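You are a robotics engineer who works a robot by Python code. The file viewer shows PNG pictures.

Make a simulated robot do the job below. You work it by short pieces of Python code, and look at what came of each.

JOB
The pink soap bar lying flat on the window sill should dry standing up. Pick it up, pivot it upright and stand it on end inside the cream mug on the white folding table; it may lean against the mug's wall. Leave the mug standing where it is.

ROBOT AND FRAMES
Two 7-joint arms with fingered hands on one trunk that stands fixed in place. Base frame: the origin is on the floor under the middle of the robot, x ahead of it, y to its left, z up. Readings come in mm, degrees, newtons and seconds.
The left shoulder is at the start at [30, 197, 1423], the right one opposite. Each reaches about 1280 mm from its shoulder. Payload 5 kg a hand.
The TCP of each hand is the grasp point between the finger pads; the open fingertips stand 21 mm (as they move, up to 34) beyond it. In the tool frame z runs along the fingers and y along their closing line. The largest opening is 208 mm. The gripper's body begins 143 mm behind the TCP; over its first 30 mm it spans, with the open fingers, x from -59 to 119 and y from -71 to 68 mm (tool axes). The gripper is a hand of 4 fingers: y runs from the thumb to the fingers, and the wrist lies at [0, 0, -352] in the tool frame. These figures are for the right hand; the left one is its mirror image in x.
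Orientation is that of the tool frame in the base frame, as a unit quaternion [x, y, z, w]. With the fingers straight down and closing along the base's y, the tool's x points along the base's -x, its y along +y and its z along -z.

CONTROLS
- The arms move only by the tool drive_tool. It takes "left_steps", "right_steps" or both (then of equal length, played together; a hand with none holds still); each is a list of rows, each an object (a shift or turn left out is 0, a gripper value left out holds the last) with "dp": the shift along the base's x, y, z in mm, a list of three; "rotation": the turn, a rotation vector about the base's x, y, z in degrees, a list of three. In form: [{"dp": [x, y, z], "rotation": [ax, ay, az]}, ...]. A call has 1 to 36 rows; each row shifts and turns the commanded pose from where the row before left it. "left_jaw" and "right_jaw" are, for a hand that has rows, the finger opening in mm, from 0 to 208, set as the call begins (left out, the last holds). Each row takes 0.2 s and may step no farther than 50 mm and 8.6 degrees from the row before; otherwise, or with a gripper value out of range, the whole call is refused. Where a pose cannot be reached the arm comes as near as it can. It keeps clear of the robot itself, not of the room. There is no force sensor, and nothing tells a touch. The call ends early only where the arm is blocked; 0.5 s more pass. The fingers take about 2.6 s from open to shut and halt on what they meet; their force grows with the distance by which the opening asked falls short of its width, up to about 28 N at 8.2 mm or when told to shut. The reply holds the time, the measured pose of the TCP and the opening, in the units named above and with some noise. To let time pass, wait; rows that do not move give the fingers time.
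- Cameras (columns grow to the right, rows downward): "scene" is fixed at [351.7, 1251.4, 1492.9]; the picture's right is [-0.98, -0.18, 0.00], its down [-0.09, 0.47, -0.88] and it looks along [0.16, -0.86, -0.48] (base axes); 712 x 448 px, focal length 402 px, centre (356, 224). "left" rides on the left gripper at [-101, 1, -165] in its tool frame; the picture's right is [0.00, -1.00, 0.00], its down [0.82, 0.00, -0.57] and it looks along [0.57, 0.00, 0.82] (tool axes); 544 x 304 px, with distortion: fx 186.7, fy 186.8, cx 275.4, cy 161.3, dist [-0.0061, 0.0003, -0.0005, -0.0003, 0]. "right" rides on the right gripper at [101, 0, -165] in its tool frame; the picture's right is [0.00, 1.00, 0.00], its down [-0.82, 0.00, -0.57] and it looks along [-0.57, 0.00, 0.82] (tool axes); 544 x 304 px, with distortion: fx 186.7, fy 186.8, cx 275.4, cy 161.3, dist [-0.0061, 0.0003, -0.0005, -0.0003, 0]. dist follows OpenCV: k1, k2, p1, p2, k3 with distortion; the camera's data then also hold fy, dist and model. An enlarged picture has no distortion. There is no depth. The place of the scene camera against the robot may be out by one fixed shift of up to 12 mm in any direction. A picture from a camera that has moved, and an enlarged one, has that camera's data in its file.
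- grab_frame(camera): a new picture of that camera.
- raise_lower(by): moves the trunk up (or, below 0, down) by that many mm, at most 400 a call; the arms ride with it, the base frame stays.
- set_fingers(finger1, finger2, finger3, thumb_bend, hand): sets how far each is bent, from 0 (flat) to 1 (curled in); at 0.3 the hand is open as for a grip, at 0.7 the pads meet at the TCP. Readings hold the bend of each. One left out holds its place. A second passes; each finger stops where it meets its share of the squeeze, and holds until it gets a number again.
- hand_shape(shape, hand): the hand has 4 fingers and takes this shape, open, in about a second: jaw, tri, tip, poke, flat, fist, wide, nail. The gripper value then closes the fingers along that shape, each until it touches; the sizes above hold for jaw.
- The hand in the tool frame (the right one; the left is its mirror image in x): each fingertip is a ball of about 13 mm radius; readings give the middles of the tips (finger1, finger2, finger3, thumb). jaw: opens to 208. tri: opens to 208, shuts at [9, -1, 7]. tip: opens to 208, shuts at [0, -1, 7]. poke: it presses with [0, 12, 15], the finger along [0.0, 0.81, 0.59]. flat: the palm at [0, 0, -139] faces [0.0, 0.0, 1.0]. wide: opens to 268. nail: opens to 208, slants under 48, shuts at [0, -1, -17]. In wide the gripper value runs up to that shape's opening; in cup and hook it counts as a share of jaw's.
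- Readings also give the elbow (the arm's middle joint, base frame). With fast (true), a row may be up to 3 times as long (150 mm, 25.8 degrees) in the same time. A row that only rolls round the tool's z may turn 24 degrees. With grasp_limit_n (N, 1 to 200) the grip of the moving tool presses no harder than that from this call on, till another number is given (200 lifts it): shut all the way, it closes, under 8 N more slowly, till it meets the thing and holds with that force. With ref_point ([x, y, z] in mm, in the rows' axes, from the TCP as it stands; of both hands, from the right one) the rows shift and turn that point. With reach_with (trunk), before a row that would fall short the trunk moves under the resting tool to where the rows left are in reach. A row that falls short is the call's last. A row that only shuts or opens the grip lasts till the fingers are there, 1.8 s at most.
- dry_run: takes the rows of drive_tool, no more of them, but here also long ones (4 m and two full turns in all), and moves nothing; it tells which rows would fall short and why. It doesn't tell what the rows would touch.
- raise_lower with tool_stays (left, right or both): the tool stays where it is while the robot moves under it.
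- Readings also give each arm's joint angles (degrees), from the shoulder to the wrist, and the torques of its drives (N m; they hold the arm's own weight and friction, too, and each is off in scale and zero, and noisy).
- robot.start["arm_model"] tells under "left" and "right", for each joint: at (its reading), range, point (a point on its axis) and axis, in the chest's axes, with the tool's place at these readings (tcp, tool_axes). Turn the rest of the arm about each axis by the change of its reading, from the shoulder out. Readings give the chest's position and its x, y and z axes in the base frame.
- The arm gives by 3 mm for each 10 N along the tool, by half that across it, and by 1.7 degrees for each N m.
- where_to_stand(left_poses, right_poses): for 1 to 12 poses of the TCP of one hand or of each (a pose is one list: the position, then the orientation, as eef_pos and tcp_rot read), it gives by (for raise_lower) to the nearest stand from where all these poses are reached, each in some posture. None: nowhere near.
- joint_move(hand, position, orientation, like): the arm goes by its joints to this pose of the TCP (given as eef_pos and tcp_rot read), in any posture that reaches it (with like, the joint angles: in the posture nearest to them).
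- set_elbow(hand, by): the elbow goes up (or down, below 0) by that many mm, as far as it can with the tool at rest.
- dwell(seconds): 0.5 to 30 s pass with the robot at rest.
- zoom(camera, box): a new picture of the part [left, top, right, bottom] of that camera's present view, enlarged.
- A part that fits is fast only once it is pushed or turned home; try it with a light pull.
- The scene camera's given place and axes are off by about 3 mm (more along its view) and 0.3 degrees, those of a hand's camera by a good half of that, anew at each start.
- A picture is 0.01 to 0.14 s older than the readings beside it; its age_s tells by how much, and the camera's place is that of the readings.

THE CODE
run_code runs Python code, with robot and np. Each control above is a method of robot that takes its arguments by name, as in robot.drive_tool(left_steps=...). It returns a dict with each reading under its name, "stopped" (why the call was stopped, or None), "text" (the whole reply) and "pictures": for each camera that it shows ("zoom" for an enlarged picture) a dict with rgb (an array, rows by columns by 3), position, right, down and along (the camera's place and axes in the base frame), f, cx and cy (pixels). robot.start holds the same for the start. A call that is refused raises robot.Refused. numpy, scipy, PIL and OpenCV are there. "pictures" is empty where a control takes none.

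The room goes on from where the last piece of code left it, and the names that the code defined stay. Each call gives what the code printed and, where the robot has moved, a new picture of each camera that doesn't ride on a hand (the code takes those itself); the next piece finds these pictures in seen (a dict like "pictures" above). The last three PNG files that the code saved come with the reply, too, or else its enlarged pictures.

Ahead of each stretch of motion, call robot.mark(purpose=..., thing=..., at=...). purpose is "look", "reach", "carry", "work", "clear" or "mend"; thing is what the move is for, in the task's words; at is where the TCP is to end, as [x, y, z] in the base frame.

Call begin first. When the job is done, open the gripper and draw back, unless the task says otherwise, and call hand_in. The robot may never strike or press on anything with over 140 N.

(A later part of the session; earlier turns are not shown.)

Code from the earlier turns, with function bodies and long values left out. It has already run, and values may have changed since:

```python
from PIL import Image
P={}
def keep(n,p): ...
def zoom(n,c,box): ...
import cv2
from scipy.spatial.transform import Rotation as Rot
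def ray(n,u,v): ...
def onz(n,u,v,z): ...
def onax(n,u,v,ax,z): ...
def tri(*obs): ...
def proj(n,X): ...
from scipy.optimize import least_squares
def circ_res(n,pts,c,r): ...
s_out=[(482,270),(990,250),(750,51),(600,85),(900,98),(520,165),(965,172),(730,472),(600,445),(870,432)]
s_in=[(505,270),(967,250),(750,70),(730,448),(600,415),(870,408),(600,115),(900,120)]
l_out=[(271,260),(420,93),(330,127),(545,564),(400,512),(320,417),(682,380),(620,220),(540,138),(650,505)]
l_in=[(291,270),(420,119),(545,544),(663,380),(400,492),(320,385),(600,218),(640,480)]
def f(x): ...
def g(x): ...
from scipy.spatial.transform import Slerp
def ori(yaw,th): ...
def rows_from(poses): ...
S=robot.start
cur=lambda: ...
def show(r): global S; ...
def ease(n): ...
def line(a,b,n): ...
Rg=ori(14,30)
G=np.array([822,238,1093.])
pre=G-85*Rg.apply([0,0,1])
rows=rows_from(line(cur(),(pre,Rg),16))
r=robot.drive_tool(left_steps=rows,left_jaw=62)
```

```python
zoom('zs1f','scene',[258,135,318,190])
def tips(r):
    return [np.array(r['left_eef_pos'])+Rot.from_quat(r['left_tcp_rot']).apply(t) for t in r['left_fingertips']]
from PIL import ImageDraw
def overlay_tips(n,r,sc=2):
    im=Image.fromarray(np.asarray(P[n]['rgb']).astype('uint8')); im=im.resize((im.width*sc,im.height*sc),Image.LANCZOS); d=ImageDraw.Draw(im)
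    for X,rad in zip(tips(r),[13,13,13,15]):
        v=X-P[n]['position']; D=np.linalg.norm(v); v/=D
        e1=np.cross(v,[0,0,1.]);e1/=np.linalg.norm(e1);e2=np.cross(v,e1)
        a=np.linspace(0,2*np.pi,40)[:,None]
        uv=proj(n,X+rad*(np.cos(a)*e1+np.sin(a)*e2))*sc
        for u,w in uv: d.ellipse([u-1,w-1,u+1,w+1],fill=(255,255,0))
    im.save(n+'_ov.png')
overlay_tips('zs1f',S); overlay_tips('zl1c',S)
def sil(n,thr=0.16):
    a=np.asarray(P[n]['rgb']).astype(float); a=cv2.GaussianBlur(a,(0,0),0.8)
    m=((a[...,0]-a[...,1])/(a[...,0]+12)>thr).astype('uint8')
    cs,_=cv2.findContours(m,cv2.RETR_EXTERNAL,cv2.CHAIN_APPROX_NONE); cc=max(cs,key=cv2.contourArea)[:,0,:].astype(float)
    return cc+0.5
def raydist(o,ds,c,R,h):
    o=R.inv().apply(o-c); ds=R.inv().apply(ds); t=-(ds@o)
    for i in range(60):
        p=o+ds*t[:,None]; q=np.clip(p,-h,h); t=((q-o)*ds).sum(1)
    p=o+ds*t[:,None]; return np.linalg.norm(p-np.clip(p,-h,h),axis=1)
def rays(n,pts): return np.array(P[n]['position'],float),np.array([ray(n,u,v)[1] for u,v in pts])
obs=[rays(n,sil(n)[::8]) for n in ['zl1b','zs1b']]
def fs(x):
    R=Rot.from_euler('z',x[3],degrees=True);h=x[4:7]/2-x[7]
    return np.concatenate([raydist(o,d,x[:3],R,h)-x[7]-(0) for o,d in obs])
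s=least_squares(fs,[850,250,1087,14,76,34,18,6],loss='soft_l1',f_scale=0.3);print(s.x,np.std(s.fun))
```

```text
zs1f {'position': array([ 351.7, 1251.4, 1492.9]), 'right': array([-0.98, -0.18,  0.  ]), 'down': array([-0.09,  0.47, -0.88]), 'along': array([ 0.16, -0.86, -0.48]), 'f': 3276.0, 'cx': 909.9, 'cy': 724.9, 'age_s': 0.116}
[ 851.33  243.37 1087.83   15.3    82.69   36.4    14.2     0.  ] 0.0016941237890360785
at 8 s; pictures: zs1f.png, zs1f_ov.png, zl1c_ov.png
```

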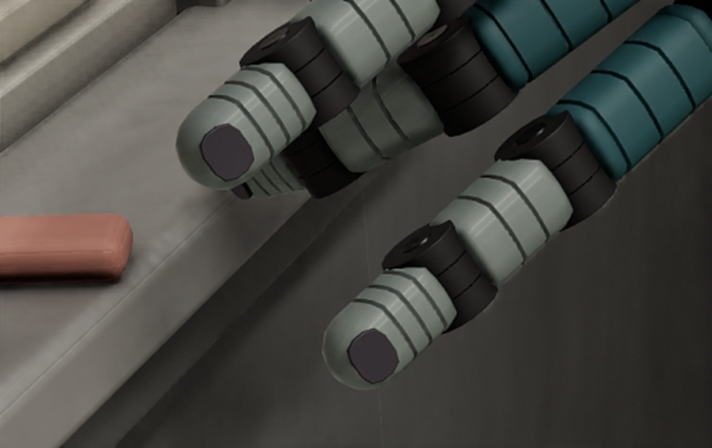

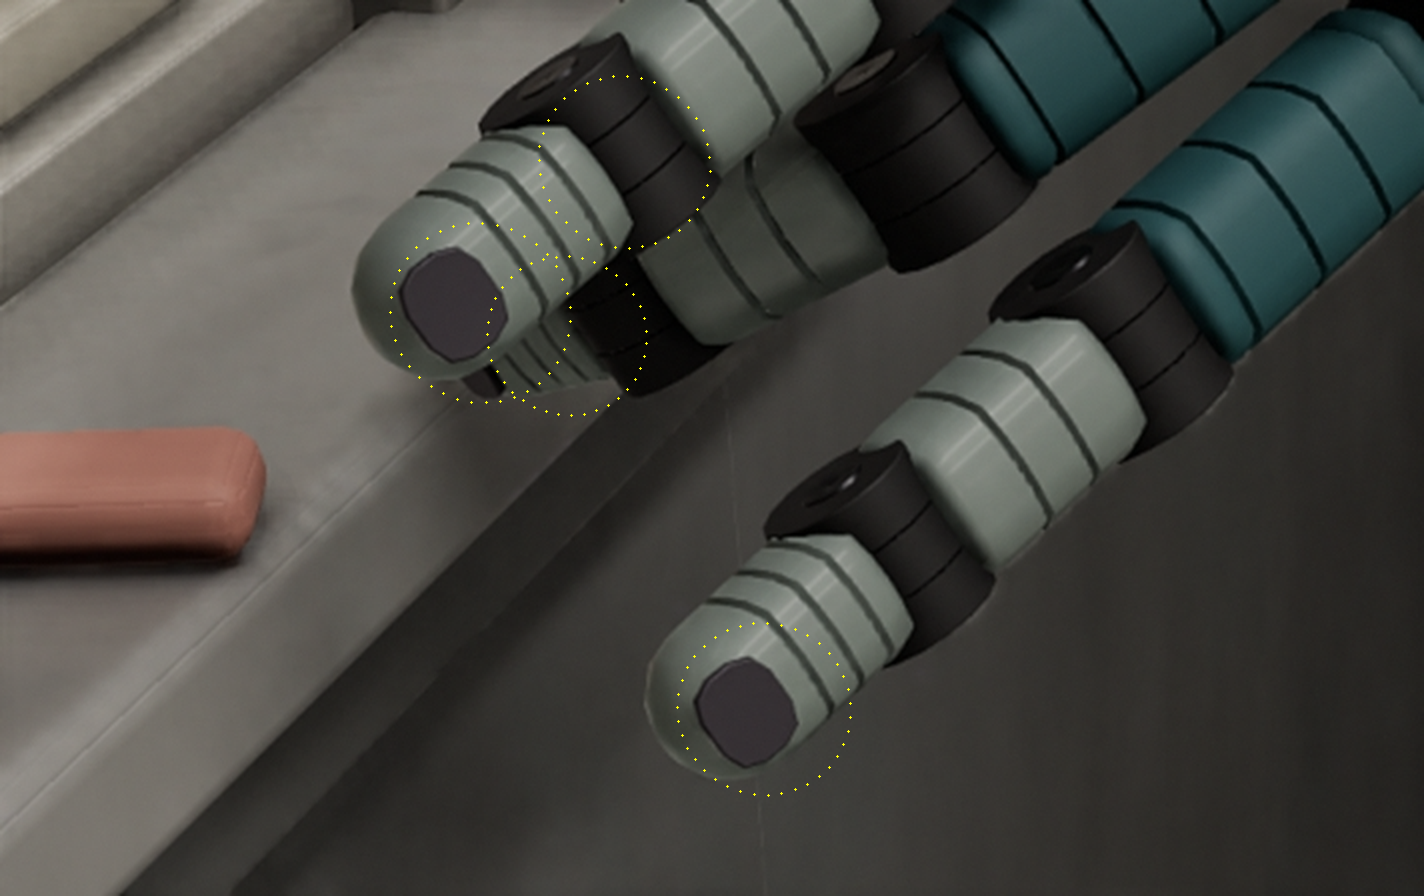

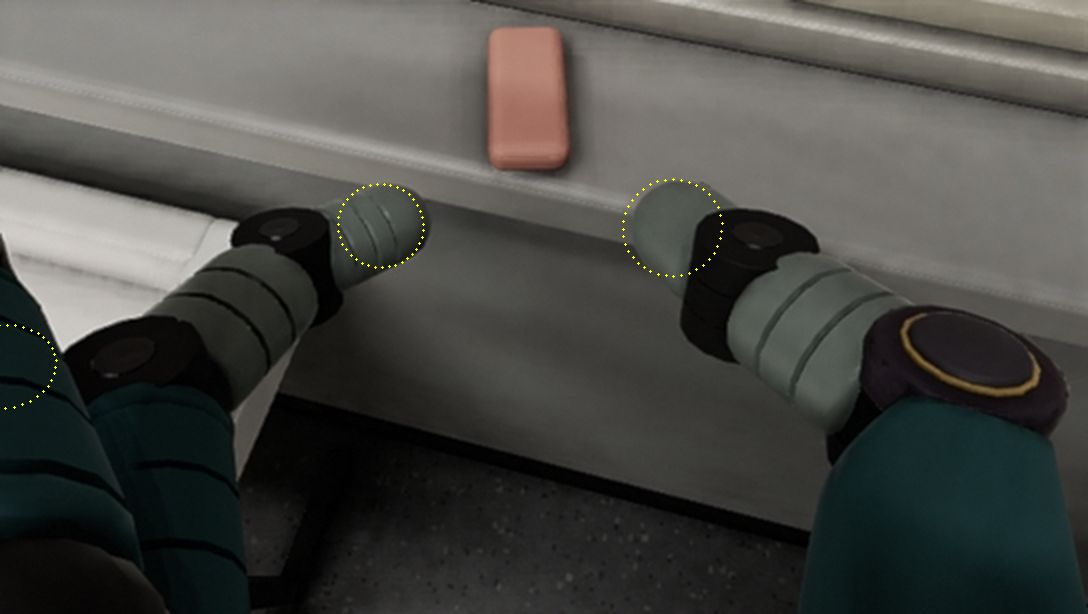

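```python
S1=S
def camfix(n,dx):  # dx: shift(3, cam axes), rot(3 deg, cam axes)
    p=dict(P[n]); B=np.c_[p['right'],p['down'],p['along']]
    p['position']=np.array(p['position'],float)+B@dx[:3]
    B2=B@Rot.from_rotvec(dx[3:6],degrees=True).as_matrix()
    p['right'],p['down'],p['along']=B2.T; return p
def raysp(p,pts):
    pts=np.asarray(pts,float)
    d=p['along']+((pts[:,:1]-p['cx'])/p['f'])*p['right']+((pts[:,1:]-p['cy'])/p['f'])*p['down']
    return p['position'],d/np.linalg.norm(d,axis=1)[:,None]
def ptres(p,X,uv):
    return (proj(p,X)-np.array(uv))*((X-p['position'])@p['along'])/p['f']
def cres(p,pts,c,r):
    o,d=raysp(p,np.array(pts)/2); X=o+d*((c[2]-o[2])/d[:,2])[:,None]; return np.linalg.norm(X[:,:2]-c[:2],axis=1)-r
silL=sil('zl1b')[::10]; silS=sil('zs1b')[::14]
def sdray(o,ds,c,R,h):
    o=R.inv().apply(o-c); ds=R.inv().apply(ds)
    # signed distance of the line from the box, by support directions normal to the line
    e1=np.cross(ds,[0.3,0.2,1.]);e1/=np.linalg.norm(e1,axis=1)[:,None];e2=np.cross(ds,e1)
    a=np.linspace(0,2*np.pi,180,endpoint=False)
    N=e1[:,None]*np.cos(a)[None,:,None]+e2[:,None]*np.sin(a)[None,:,None]
    ex=np.stack([np.cross(ds,e) for e in np.eye(3)],1);ex/=np.linalg.norm(ex,axis=2)[...,None]
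    N=np.concatenate([N,ex,-ex],1)
    return (N@o-np.abs(N)@h).max(1)
t0=tips(robot.start);t1=tips(S1)
def bundle(x):
    ds,dl,dr=x[:6],x[6:12],x[12:18]; so=x[18:26]; mg=x[26:31]; wf=x[31:34]
    res=[ds/np.array([7,7,8,.25,.25,.25]),dl/np.array([1.5,1.5,2,.15,.15,.15]),dr/np.array([1.5,1.5,2,.15,.15,.15])]
    p=camfix('zs_fing',ds)
    for X,uv in zip(t0,[(201.5,250),(351.5,262),(502.5,275)]): res.append(ptres(p,X,uv)/np.array([.8,1.6]))
    p=camfix('zs1f',ds)
    res+= [ptres(p,t1[0],(220,146))/.8,ptres(p,t1[2],(365.5,346.5))/.8]
    p=camfix('zl1c',dl)
    res+= [ptres(p,t1[1],(194,113))/.7,ptres(p,t1[3],(341,114.5))/.7]
    R=Rot.from_euler('z',so[3],degrees=True);h=so[4:7]/2-so[7]
    for p,sl in ((camfix('zl1b',dl),silL),(camfix('zs1b',ds),silS)):
        o,d=raysp(p,sl); res.append((sdray(o,d,so[:3],R,h)-so[7])/1.0)
    ps,pl=camfix('zs_mug2',ds),camfix('zl_mug2',dl)
    res+=[cres(ps,s_out,mg[:3],mg[3])/2,cres(ps,s_in,mg[:3],mg[4])/2,cres(pl,l_out,mg[:3],mg[3])/2,cres(pl,l_in,mg[:3],mg[4])/2]
    res+=[ptres(camfix('zs_corner',ds),wf,(376,199))/1.5,ptres(camfix('zr_corner',dr),wf,(240,215))/1.5,[(wf[2]-(so[2]-so[6]/2))/1.0]]
    return np.concatenate(res)
x0=np.r_[np.zeros(18),850,243,1087,15,78,36,18,6,466,797,939,40,36.5,853,-109,1079]
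sb=least_squares(bundle,x0); x=sb.x
sd=np.sqrt(np.diag(np.linalg.inv(sb.jac.T@sb.jac)))
for nm,sl in dict(scene=slice(0,6),left=slice(6,12),right=slice(12,18),soap=slice(18,26),mug=slice(26,31),wf=slice(31,34)).items(): print(nm,x[sl],sd[sl])
print(sb.fun[18:32], sb.fun[-5:], np.std(sb.fun[32:-41]))
DS,DL=x[:6],x[6:12]; SO=x[18:26]; MG=x[26:31]
for n,sl in (('zl1b',silL),('zs1b',silS)):
    im=Image.fromarray(np.asarray(P[n]['rgb']).astype('uint8')); d=ImageDraw.Draw(im)
    for u,w in sl: d.ellipse([u-1,w-1,u+1,w+1],fill=(255,255,0))
    im.save(n+'_sil.png')
```

```text
scene [-1.26 -5.18 13.15 -0.32  0.25 -0.13] [1.87 1.83 3.6  0.12 0.14 0.15]
left [-2.06 -0.09  0.67  0.03 -0.08 -0.01] [0.65 0.62 1.23 0.13 0.14 0.14]
right [ 0.    0.42 -0.08 -0.04  0.    0.02] [1.47 1.32 1.98 0.13 0.15 0.15]
soap [ 846.81  244.91 1084.     15.93   74.36   35.09   16.59    7.33] [0.7  0.53 0.78 0.43 0.83 0.39 0.63 0.91]
mug [465.18 795.69 946.37  39.37  35.71] [0.94 1.28 2.01 0.49 0.53]
wf [ 850.74 -109.52 1075.75] [1.83 2.47 1.18]
[-0.33 -0.37 -0.21 -0.41  0.14 -0.32  0.43  0.   -0.13  0.23  0.28  0.14
 -0.92 -0.19] [0.21 0.24 0.   0.28 0.04] 0.23660677481547043
at 8 s; pictures: zl1b_sil.png, zs1b_sil.png
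```

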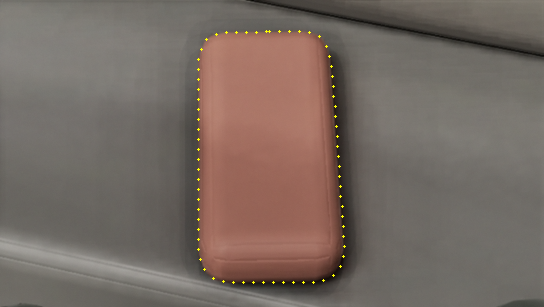

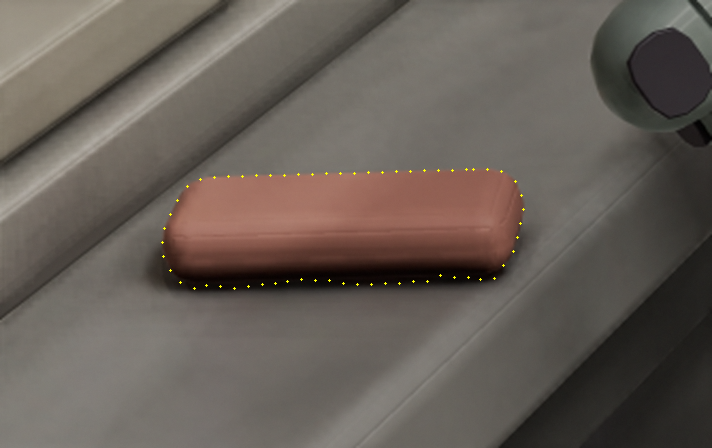

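```python
yaw=15.7; a=np.array([np.cos(np.radians(yaw)),np.sin(np.radians(yaw)),0])
Rg=Rot.from_rotvec(-1.2*a,degrees=True)*ori(yaw,30)
M=np.r_[SO[:2],1090.8]-a*(37.0-11.5)
G=M-Rg.apply([0,-0.3,7.2])
print(G,[G+Rg.apply(t) for t in ([0,30.5,7.8],[0,-32.5,6.4],[36.7,162,-18])])
robot.mark(purpose='reach',thing='pink soap bar',at=[float(v) for v in G])
r=robot.drive_tool(left_steps=rows_from(line(cur(),(G,Rg),7)),left_jaw=50); show(r); S2=r
print(tips(r))
zoom('zl2','left',[205,105,345,185])
zoom('zs2','scene',[220,135,310,195])
overlay_tips('zl2',r)
```

```text
[ 816.16  236.68 1094.39] [array([ 814.43,  267.79, 1089.86]), array([ 830.3 ,  206.84, 1091.87]), array([ 739.79,  382.96, 1068.22])]
stopped None
t 9.5
left_eef_pos [814.1, 236.3, 1096.2]
left_tcp_rot [-0.121, 0.858, 0.06, 0.496]
left_grip_width 49.4
left_bend [0.01, 0.6, 0.01, 0.6]
left_fingertips [[-37.1, 160.0, -15.9], [0.1, 38.0, 7.7], [36.9, 159.9, -16.1], [-0.4, -40.2, 6.7]]
left_joint angles [-37.1, 62.8, -44.8, 124.1, 14.7, -47.4, 110.8]
left_elbow [401.5, 34.9, 1684.8]
[array([ 775.84,  392.41, 1133.54]), array([ 810.34,  274.62, 1091.61]), array([ 740.26,  381.32, 1069.61]), array([ 830.63,  199.12, 1093.88])]
zl2 {'position': array([ 725.4,  214.3, 1264.5]), 'right': array([ 0.27, -0.96,  0.02]), 'down': array([-0.87, -0.25, -0.42]), 'along': array([ 0.41,  0.1 , -0.91]), 'f': 716.7, 'cx': 273.2, 'cy': 216.0, 'age_s': 0.109}
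zs2 {'position': array([ 351.7, 1251.4, 1492.9]), 'right': array([-0.98, -0.18,  0.  ]), 'down': array([-0.09,  0.47, -0.88]), 'along': array([ 0.16, -0.86, -0.48]), 'f': 3003.0, 'cx': 1035.5, 'cy': 664.5, 'age_s': 0.125}
at 10 s; pictures: scene, zl2.png, zs2.png, zl2_ov.png
```

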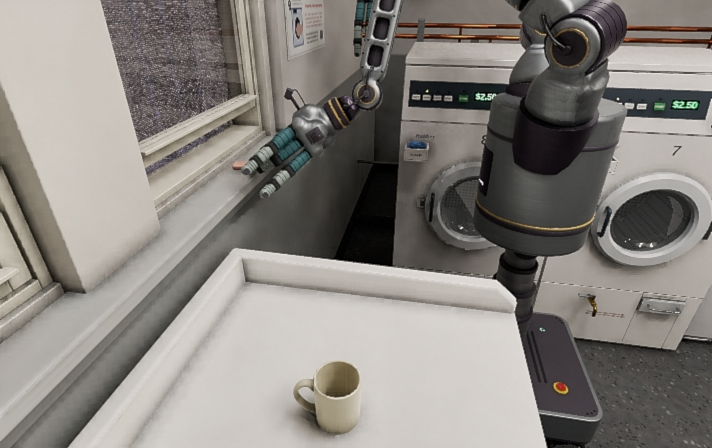

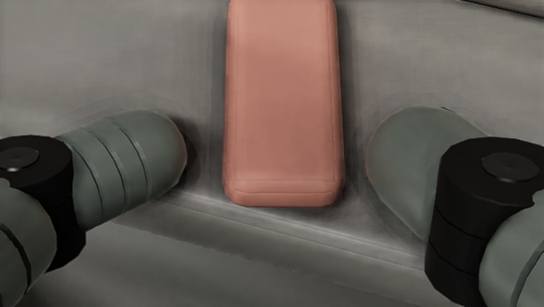

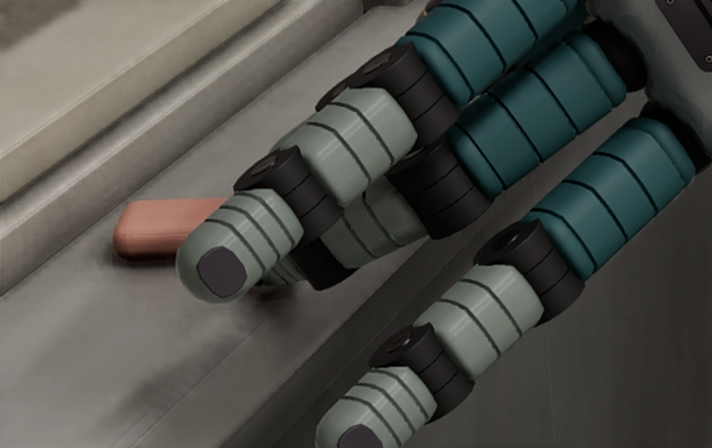

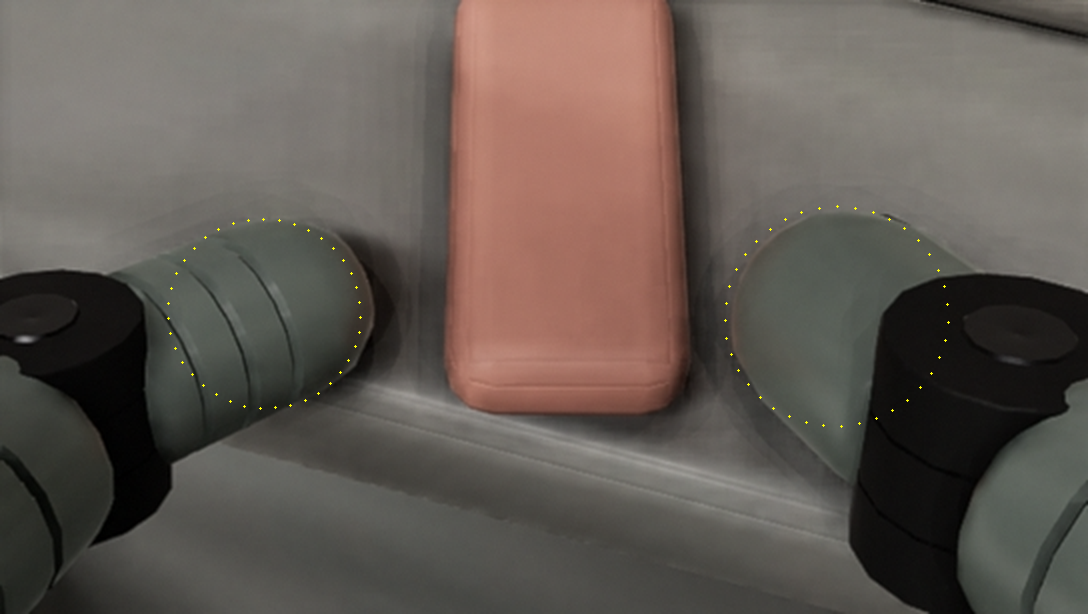

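```python
r=robot.zoom(camera='left',box=[215,92,340,165]); keep('zl2b',r['pictures']['zoom']); print({k:v for k,v in r.items() if k.startswith('left')})
zoom('zs2b','scene',[225,150,285,190])
overlay=camfix('zs2b',DS); P['zs2b_c']=overlay; overlay_tips('zs2b_c',S2)
silL2=sil('zl2b')[::12]
silS_ok=np.array([p for p in silS if p[1]<268]+[(200,281),(260,280),(330,278),(400,276),(470,274)])
def fs(y):
    so=y[:8];R=Rot.from_euler('z',so[3],degrees=True);h=so[4:7]/2-so[7];res=[y[8:11]/0.5]
    for p,sl in ((camfix('zl1b',DL),silL),(camfix('zs1b',DS),silS_ok),(camfix('zl2b',DL+np.r_[y[8:11],0,0,0]),silL2)):
        o,d=raysp(p,sl); res.append((sdray(o,d,so[:3],R,h)-so[7])/0.7)
    return np.concatenate(res)
s=least_squares(fs,np.r_[SO,0,0,0]);print(s.x,np.std(s.fun))
```

```text
zl2b {'position': array([ 725.4,  214.3, 1264.5]), 'right': array([ 0.27, -0.96,  0.02]), 'down': array([-0.87, -0.25, -0.42]), 'along': array([ 0.41,  0.1 , -0.91]), 'f': 785.1, 'cx': 262.9, 'cy': 291.3, 'age_s': 0.109}
{}
zs2b {'position': array([ 351.7, 1251.4, 1492.9]), 'right': array([-0.98, -0.18,  0.  ]), 'down': array([-0.09,  0.47, -0.88]), 'along': array([ 0.16, -0.86, -0.48]), 'f': 4504.5, 'cx': 1487.2, 'cy': 828.8, 'age_s': 0.125}
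[ 846.6   244.8  1084.49   15.96   74.96   35.1    15.69    7.57   -0.89
    0.08   -0.13] 0.23278074853360017
at 10 s; pictures: zl2b.png, zs2b.png, zs2b_c_ov.png
```

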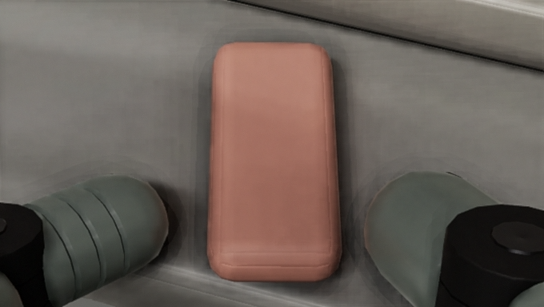

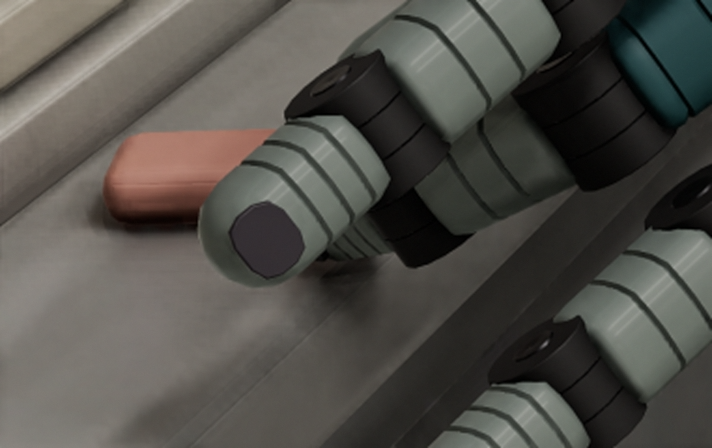

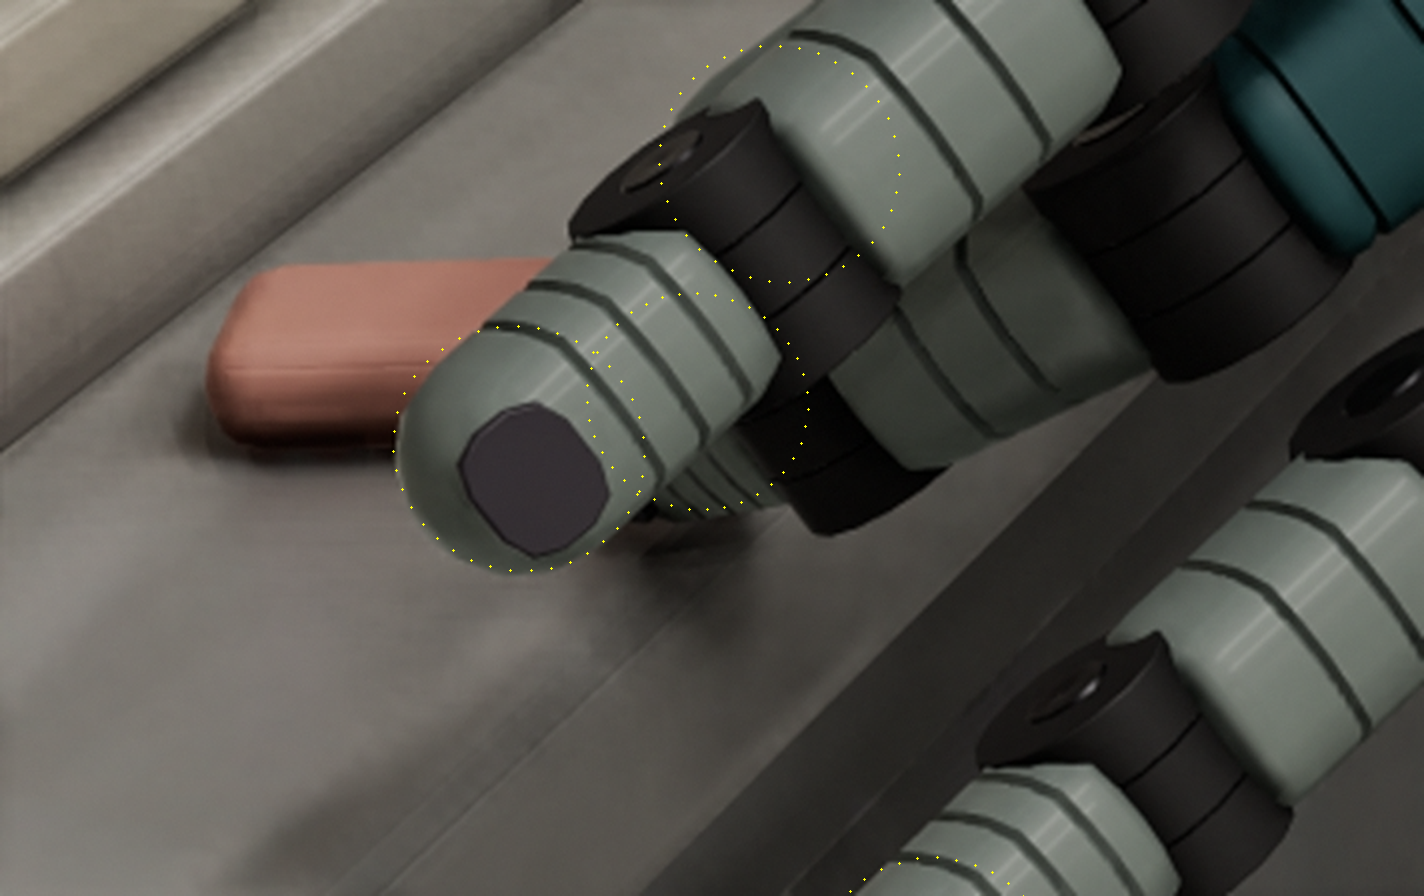

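```python
r=robot.drive_tool(left_steps=[dict(dp=[1.3,0.6,-1.9])]); print(r['left_eef_pos'],r['left_fingertips'])
r=robot.drive_tool(left_steps=[dict(dp=[0,0,0])],left_jaw=0,grasp_limit_n=12); show(r); S3=r
print(tips(r))
zoom('zl3','left',[215,92,340,165])
zoom('zs3','scene',[225,150,285,190])
```

```text
[815.1, 237.5, 1095.3] [[-37.1, 160.0, -15.9], [-0.5, 37.4, 7.6], [36.9, 159.9, -16.1], [-0.4, -40.2, 6.7]]
stopped None
t 10.9
left_eef_pos [815.6, 236.5, 1093.4]
left_tcp_rot [-0.125, 0.856, 0.061, 0.498]
left_grip_width 36.1
left_bend [0.02, 0.63, 0.02, 0.63]
left_fingertips [[-36.9, 158.7, -15.0], [-0.5, 30.3, 8.1], [37.0, 159.2, -14.0], [0.1, -34.8, 6.1]]
left_joint angles [-37.0, 63.0, -44.6, 123.7, 15.3, -47.5, 110.9]
left_elbow [401.5, 34.7, 1682.9]
[array([ 776.89,  391.28, 1129.68]), array([ 814.29,  267.56, 1089.2 ]), array([ 742.65,  380.67, 1065.05]), array([ 830.22,  204.43, 1090.98])]
zl3 {'position': array([ 726.4,  213.5, 1263.8]), 'right': array([ 0.28, -0.96,  0.02]), 'down': array([-0.87, -0.26, -0.43]), 'along': array([ 0.42,  0.1 , -0.9 ]), 'f': 785.1, 'cx': 262.9, 'cy': 291.3, 'age_s': 0.122}
zs3 {'position': array([ 351.7, 1251.4, 1492.9]), 'right': array([-0.98, -0.18,  0.  ]), 'down': array([-0.09,  0.47, -0.88]), 'along': array([ 0.16, -0.86, -0.48]), 'f': 4504.5, 'cx': 1487.2, 'cy': 828.8, 'age_s': 0.104}
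at 11 s; pictures: scene, zl3.png, zs3.png
```

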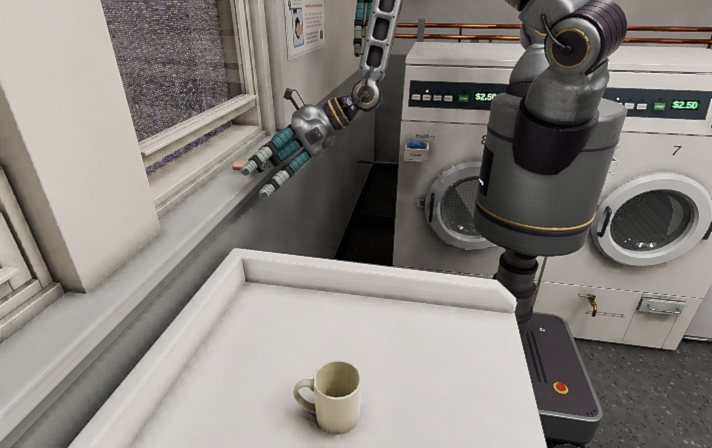

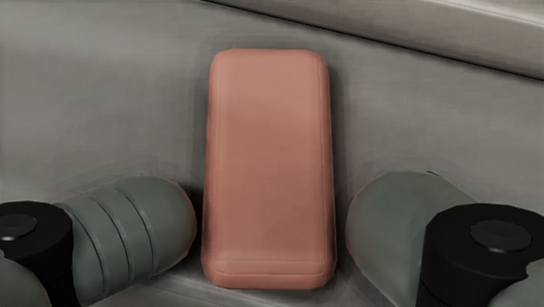

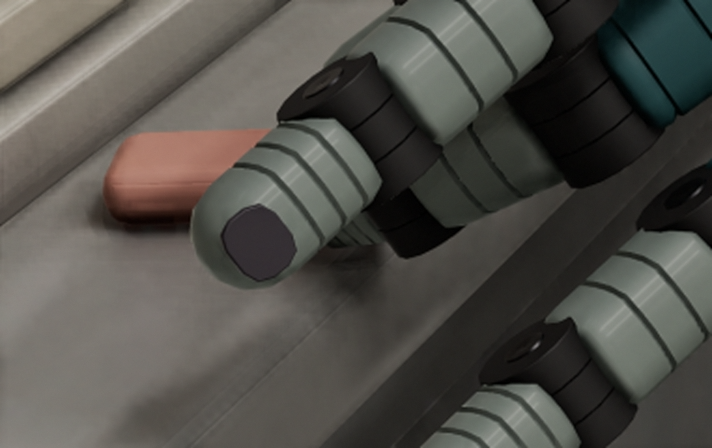

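```python
r=robot.zoom(camera='left',box=[235,120,325,170]); keep('zl3b',r['pictures']['zoom']); print(r['text'])
P['zl3b_c']=camfix('zl3b',DL); overlay_tips('zl3b_c',S3)
print(S3['text'])
```

```text
zl3b {'position': array([ 726.4,  213.5, 1263.8]), 'right': array([ 0.28, -0.96,  0.02]), 'down': array([-0.87, -0.26, -0.43]), 'along': array([ 0.42,  0.1 , -0.9 ]), 'f': 1127.8, 'cx': 243.9, 'cy': 251.9, 'age_s': 0.122}
6.04 times; it has an f, cx and cy of its own
t: 10.9
left_eef_pos: [815.6, 236.5, 1093.4]
left_tcp_rot: [-0.125, 0.856, 0.061, 0.498]
left_grip_width: 36.1
left_shape: tip
left_bend: [0.02, 0.63, 0.02, 0.63]
left_fingertips: [[-36.9, 158.7, -15.0], [-0.5, 30.3, 8.1], [37.0, 159.2, -14.0], [0.1, -34.8, 6.1]]
left_joint angles: [-37.0, 63.0, -44.6, 123.7, 15.3, -47.5, 110.9]
left_joint torques: [-10.0, -38.22, -11.47, -6.91, 0.8, -2.77, -0.43]
left_elbow: [401.5, 34.7, 1682.9]
right_eef_pos: [577.9, -338.7, 1342.4]
right_tcp_rot: [0.0, 1.0, 0.0, 0.0]
right_grip_width: 208.0
right_shape: jaw
right_bend: [0.3, 0.3, 0.3, 0.3]
right_fingertips: [[36.9, 115.9, 9.9], [-0.5, 116.9, 8.8], [-36.6, 116.2, 8.9], [-0.1, -119.5, 6.2]]
right_joint angles: [6.8, 10.3, 3.5, 105.7, -23.1, 64.5, -83.3]
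right_joint torques: [-8.68, -29.38, 6.82, -25.7, 0.23, 0.02, -0.01]
right_elbow: [159.4, -368.8, 1852.0]
left joints allow a turn about the tool's z of: [360.0, -200.0]
trunk travel left (down, up): [-275.0, 215.0]
chest position: [3.9, -2.7, 1421.6]
chest axes: [[1.0, -0.0001, -0.0034], [0.0001, 1.0, 0.0013], [0.0034, -0.0013, 1.0]]
at 11 s; pictures: zl3b.png, zl3b_c_ov.png
```

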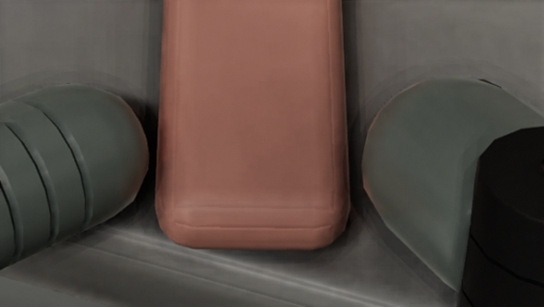

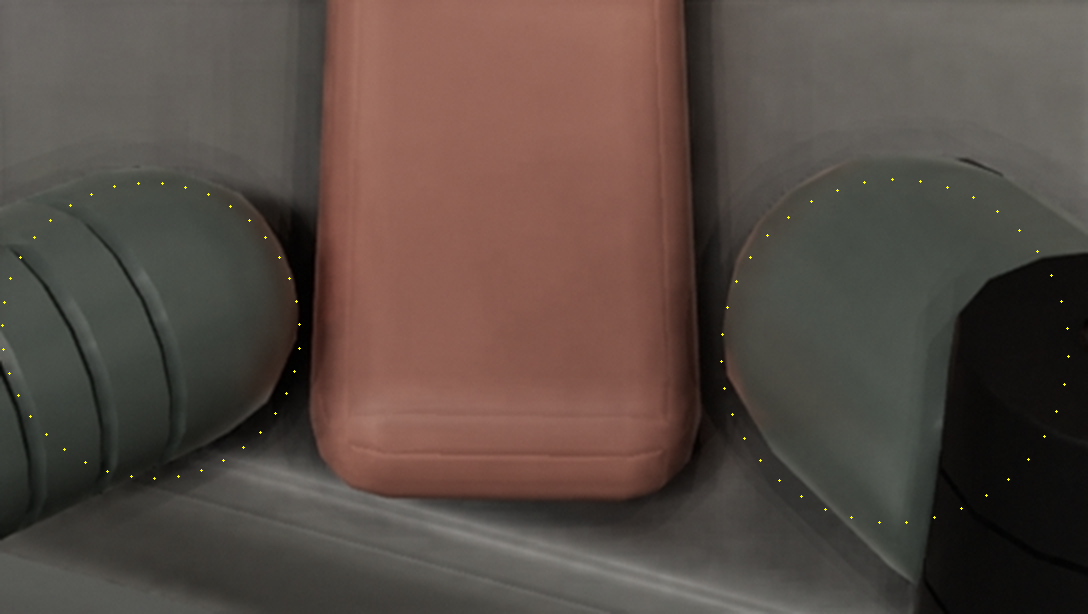

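```python
r=robot.dwell(seconds=0.5); show(r); S3=r; print(r['left_joint torques'],tips(r))
zoom('zl3c','left',[235,120,325,170])
```

```text
stopped None
t 11.5
left_eef_pos [815.8, 236.8, 1093.4]
left_tcp_rot [-0.125, 0.856, 0.059, 0.498]
left_grip_width 30.2
left_bend [0.02, 0.65, 0.02, 0.64]
left_fingertips [[-36.9, 158.7, -15.0], [-0.4, 26.3, 7.7], [37.0, 159.2, -14.0], [0.4, -31.9, 6.2]]
left_joint angles [-37.0, 63.0, -44.6, 123.7, 15.3, -47.5, 110.9]
left_elbow [400.8, 36.5, 1683.7]
[-10.11, -36.69, -11.46, -6.05, 1.1, -2.85, -0.42] [array([ 777.38,  391.78, 1129.13]), array([ 815.27,  263.89, 1089.3 ]), array([ 743.15,  381.01, 1064.52]), array([ 829.51,  207.46, 1090.72])]
zl3c {'position': array([ 726.5,  213.9, 1263.7]), 'right': array([ 0.28, -0.96,  0.03]), 'down': array([-0.87, -0.26, -0.43]), 'along': array([ 0.42,  0.1 , -0.9 ]), 'f': 1127.8, 'cx': 243.9, 'cy': 251.9, 'age_s': 0.097}
at 11 s; pictures: scene, zl3c.png
```

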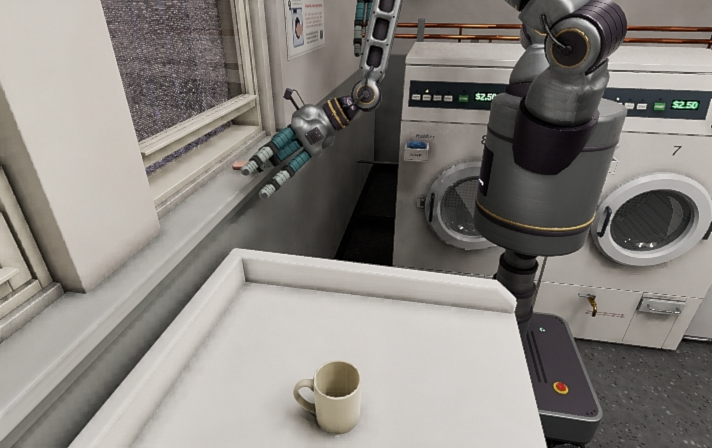

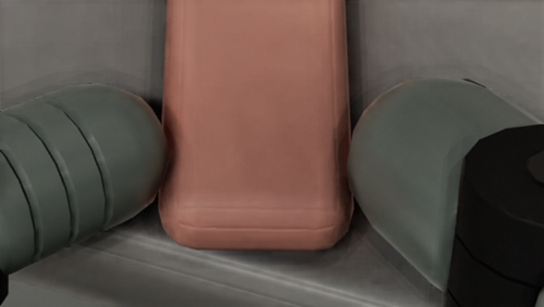

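```python
robot.mark(purpose='carry',thing='pink soap bar',at=[455,790,960])
r=robot.drive_tool(left_steps=[dict(dp=[0,0,4]),dict(dp=[-1,0,8]),dict(dp=[-5,2,13]),dict(dp=[-10,6,14]),dict(dp=[-10,8,8])]); show(r); S4=r
zoom('zl4','left',[205,92,345,185])
zoom('zs4','scene',[215,120,305,185])
```

```text
stopped None
t 13.0
left_eef_pos [790.2, 252.4, 1141.4]
left_tcp_rot [-0.124, 0.857, 0.063, 0.495]
left_grip_width 29.6
left_bend [0.24, 0.65, 0.25, 0.64]
left_fingertips [[-37.0, 125.4, 6.2], [-0.4, 26.3, 7.7], [37.4, 125.0, 5.5], [0.4, -31.9, 6.2]]
left_joint angles [-39.5, 56.5, -47.6, 129.2, 12.4, -46.7, 109.7]
left_elbow [370.0, 53.0, 1729.7]
zl4 {'position': array([ 699.9,  231. , 1310.2]), 'right': array([ 0.27, -0.96,  0.02]), 'down': array([-0.87, -0.26, -0.42]), 'along': array([ 0.41,  0.1 , -0.91]), 'f': 616.5, 'cx': 273.0, 'cy': 228.8, 'age_s': 0.126}
zs4 {'position': array([ 351.7, 1251.4, 1492.9]), 'right': array([-0.98, -0.18,  0.  ]), 'down': array([-0.09,  0.47, -0.88]), 'along': array([ 0.16, -0.86, -0.48]), 'f': 2772.0, 'cx': 1017.7, 'cy': 716.8, 'age_s': 0.108}
at 13 s; pictures: scene, zl4.png, zs4.png
```

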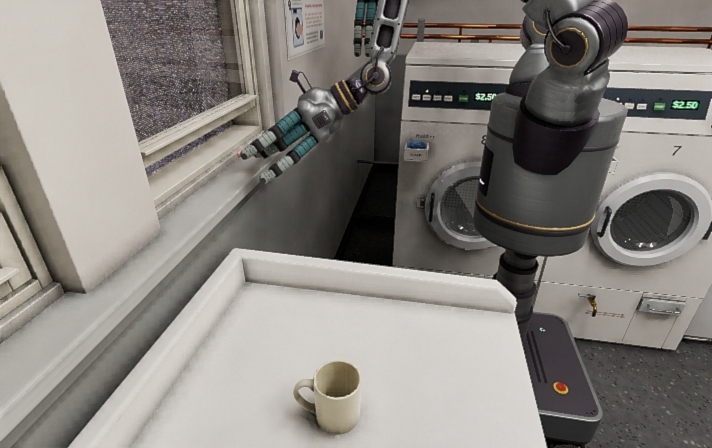

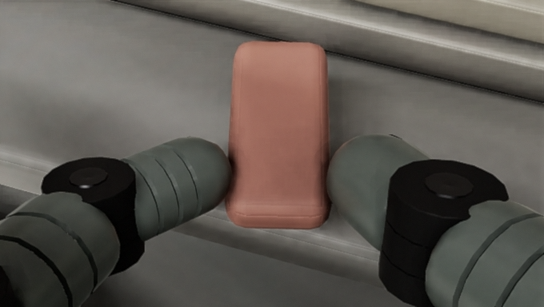

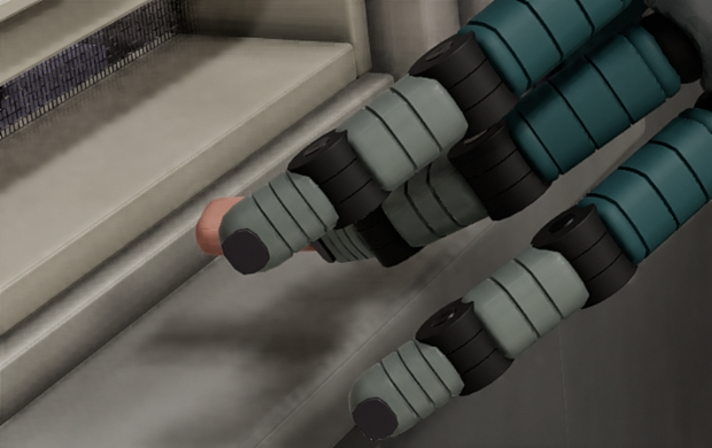

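```python
DIM=np.array([75.0,35.1,15.7]); RR=7.4
def pose(r): return np.array(r['left_eef_pos'],float),Rot.from_quat(r['left_tcp_rot'])
Rs0=Rot.from_euler('z',15.96,degrees=True); cs0=np.array([846.6,244.8,1084.5])
p3,R3=pose(S3); c_t=R3.inv().apply(cs0-p3); R_t=R3.inv()*Rs0
print('in hand at grasp',c_t,R_t.apply([1,0,0]))
def fit_inhand(r,views,c0,R0):
    p,R=pose(r)
    def f(y):
        c=p+R.apply(c0+y[:3]); Rs=R*Rot.from_rotvec(y[3:],degrees=True)*R0; res=[y[:3]/4,y[3:]/15]
        for cam,sl in views:
            o,d=raysp(cam,sl); res.append((sdray(o,d,c,Rs,DIM/2-RR)-RR)/0.6)
        return np.concatenate(res)
    s=least_squares(f,np.zeros(6),loss='soft_l1'); y=s.x
    print('delta',y,'sd',np.sqrt(np.diag(np.linalg.inv(s.jac.T@s.jac))),'rms',np.std(s.fun[6:]))
    return c0+y[:3],Rot.from_rotvec(y[3:],degrees=True)*R0
sl=sil('zl4')[::8]; sl=sl[(sl[:,1]<145)|(sl[:,1]>205)]
ss=sil('zs4')[::6]; ss=ss[ss[:,0]<215]
c4,R4=fit_inhand(S4,[(camfix('zl4',DL),sl),(camfix('zs4',DS),ss)],c_t,R_t)
print(c4,R4.apply([1,0,0]),R4.apply([0,1,0]), 'world axis',(pose(S4)[1]*R4).apply([1,0,0]))
print(robot.grab_frame(camera='left')['text'])
```

```text
in hand at grasp [-8.08 -0.5  32.04] [-0.5   0.    0.87]
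delta [3.48 1.18 0.15 1.04 0.78 0.77] sd [0.31 0.14 0.45 0.98 0.61 1.64] rms 0.6858432247872833
[-4.6   0.68 32.19] [-0.49 -0.02  0.87] [-0.03  1.    0.  ] world axis [ 0.97  0.26 -0.02]
taken
at 13 s; pictures: none, as the robot has not moved
```

```python
zoom('zl4c','left',[235,120,325,170])
A=np.asarray(P['zl3c']['rgb']).astype('uint8');B=np.asarray(P['zl4c']['rgb']).astype('uint8')
im=Image.fromarray(np.vstack([A,B]));im.resize((im.width*2,im.height*2),Image.LANCZOS).save('cmp.png')
for n in ['zl3c','zl4c']:
    s_=sil(n)
    for v in (20,60,200,215): 
        q=s_[np.abs(s_[:,1]-v-.5)<.6][:,0]; print(n,v,q.min(),q.max(),q.max()-q.min())
    print('bottom',s_[np.abs(s_[:,0]-255)<20][:,1].max())
zoom('zs4b','scene',[230,135,290,175])
```

```text
zl4c {'position': array([ 699.9,  231. , 1310.2]), 'right': array([ 0.27, -0.96,  0.02]), 'down': array([-0.87, -0.26, -0.42]), 'along': array([ 0.41,  0.1 , -0.91]), 'f': 1127.8, 'cx': 243.9, 'cy': 251.9, 'age_s': 0.126}
zl3c 20 166.5 347.5 181.0
zl3c 60 164.5 349.5 185.0
zl3c 200 143.5 355.5 212.0
zl3c 215 158.5 357.5 199.0
bottom 251.5
zl4c 20 167.5 346.5 179.0
zl4c 60 164.5 346.5 182.0
zl4c 200 145.5 349.5 204.0
zl4c 215 157.5 348.5 191.0
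bottom 251.5
zs4b {'position': array([ 351.7, 1251.4, 1492.9]), 'right': array([-0.98, -0.18,  0.  ]), 'down': array([-0.09,  0.47, -0.88]), 'along': array([ 0.16, -0.86, -0.48]), 'f': 4504.5, 'cx': 1431.2, 'cy': 996.8, 'age_s': 0.108}
at 13 s; pictures: zl4c.png, cmp.png, zs4b.png
```

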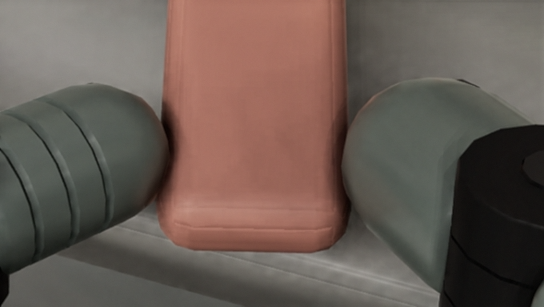

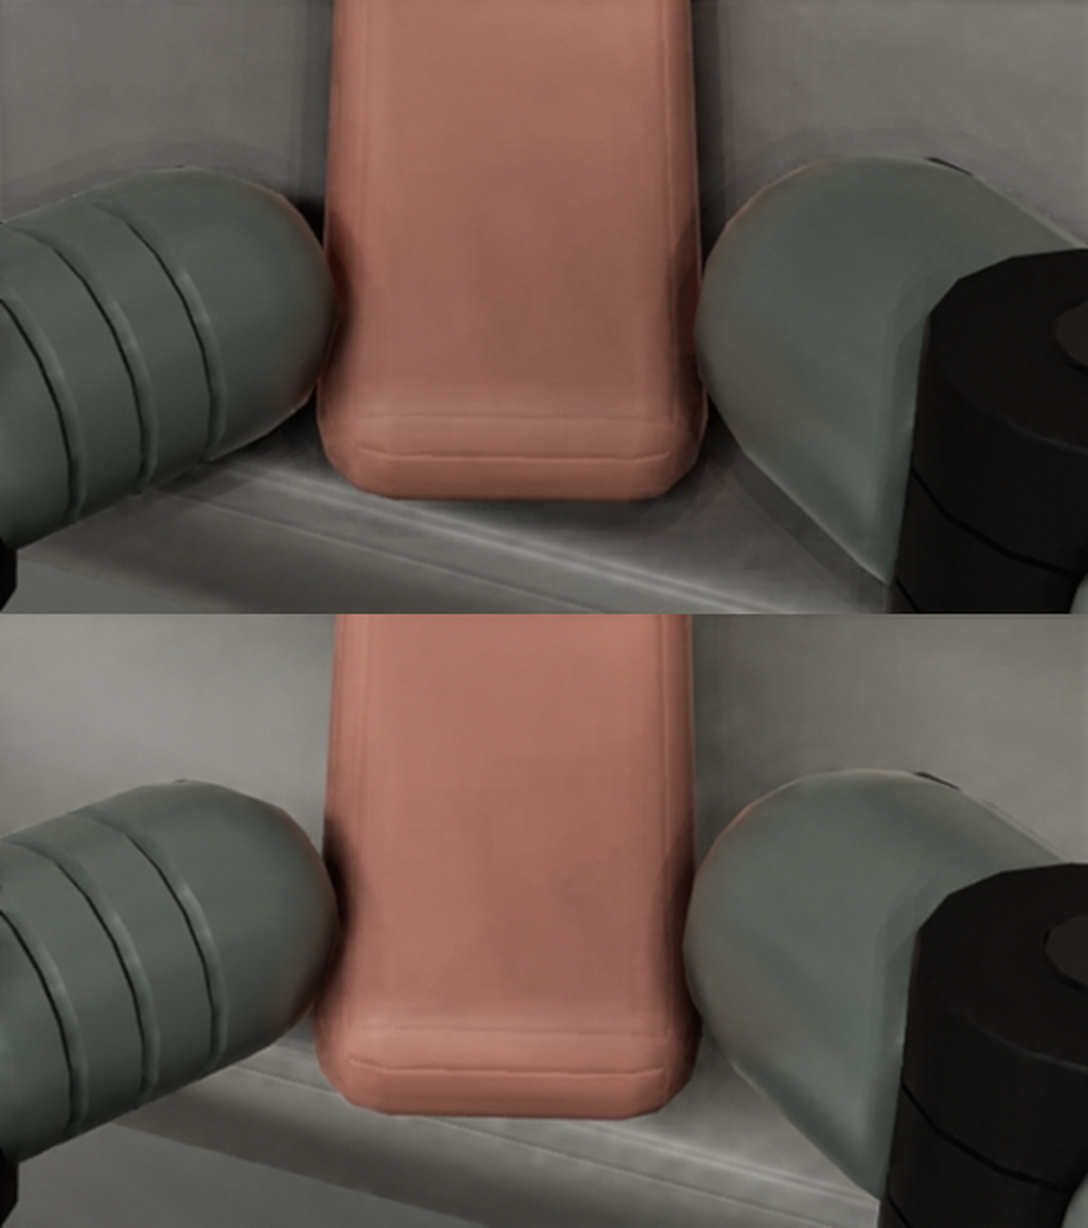

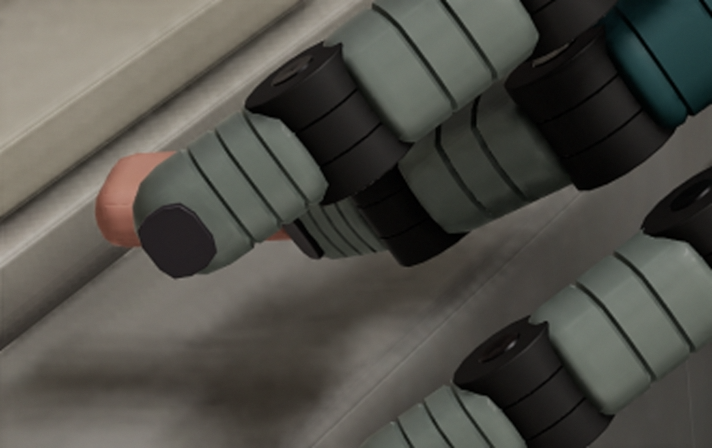

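```python
r=robot.dwell(seconds=1.0); show(r); S5=r
zoom('zl5c','left',[235,120,325,170])
A=np.asarray(P['zl4c']['rgb']).astype('uint8');B=np.asarray(P['zl5c']['rgb']).astype('uint8')
im=Image.fromarray(np.vstack([A,B]));im.resize((im.width*2,im.height*2),Image.LANCZOS).save('cmp.png')
for n in ['zl4c','zl5c']:
    s_=sil(n)
    for v in (20,60,215): 
        q=s_[np.abs(s_[:,1]-v-.5)<.6][:,0]; print(n,v,q.min(),q.max(),q.max()-q.min())
    print('bottom',s_[np.abs(s_[:,0]-255)<20][:,1].max())
zoom('zs5b','scene',[230,135,290,175])
```

```text
stopped None
t 14.0
left_eef_pos [790.5, 252.0, 1141.1]
left_tcp_rot [-0.125, 0.857, 0.063, 0.495]
left_grip_width 29.1
left_bend [0.23, 0.65, 0.24, 0.64]
left_fingertips [[-37.1, 129.0, 4.6], [0.6, 27.2, 9.4], [37.3, 127.3, 6.0], [0.4, -31.9, 6.2]]
left_joint angles [-39.6, 56.6, -47.6, 129.2, 12.7, -46.7, 109.6]
left_elbow [369.6, 52.1, 1731.4]
zl5c {'position': array([ 701.3,  230.6, 1310.4]), 'right': array([ 0.28, -0.96,  0.02]), 'down': array([-0.87, -0.26, -0.42]), 'along': array([ 0.41,  0.1 , -0.91]), 'f': 1127.8, 'cx': 243.9, 'cy': 251.9, 'age_s': 0.123}
zl4c 20 167.5 346.5 179.0
zl4c 60 164.5 346.5 182.0
zl4c 215 157.5 348.5 191.0
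bottom 251.5
zl5c 20 167.5 345.5 178.0
zl5c 60 164.5 346.5 182.0
zl5c 215 158.5 349.5 191.0
bottom 251.5
zs5b {'position': array([ 351.7, 1251.4, 1492.9]), 'right': array([-0.98, -0.18,  0.  ]), 'down': array([-0.09,  0.47, -0.88]), 'along': array([ 0.16, -0.86, -0.48]), 'f': 4504.5, 'cx': 1431.2, 'cy': 996.8, 'age_s': 0.106}
at 14 s; pictures: scene, zl5c.png, cmp.png, zs5b.png
```

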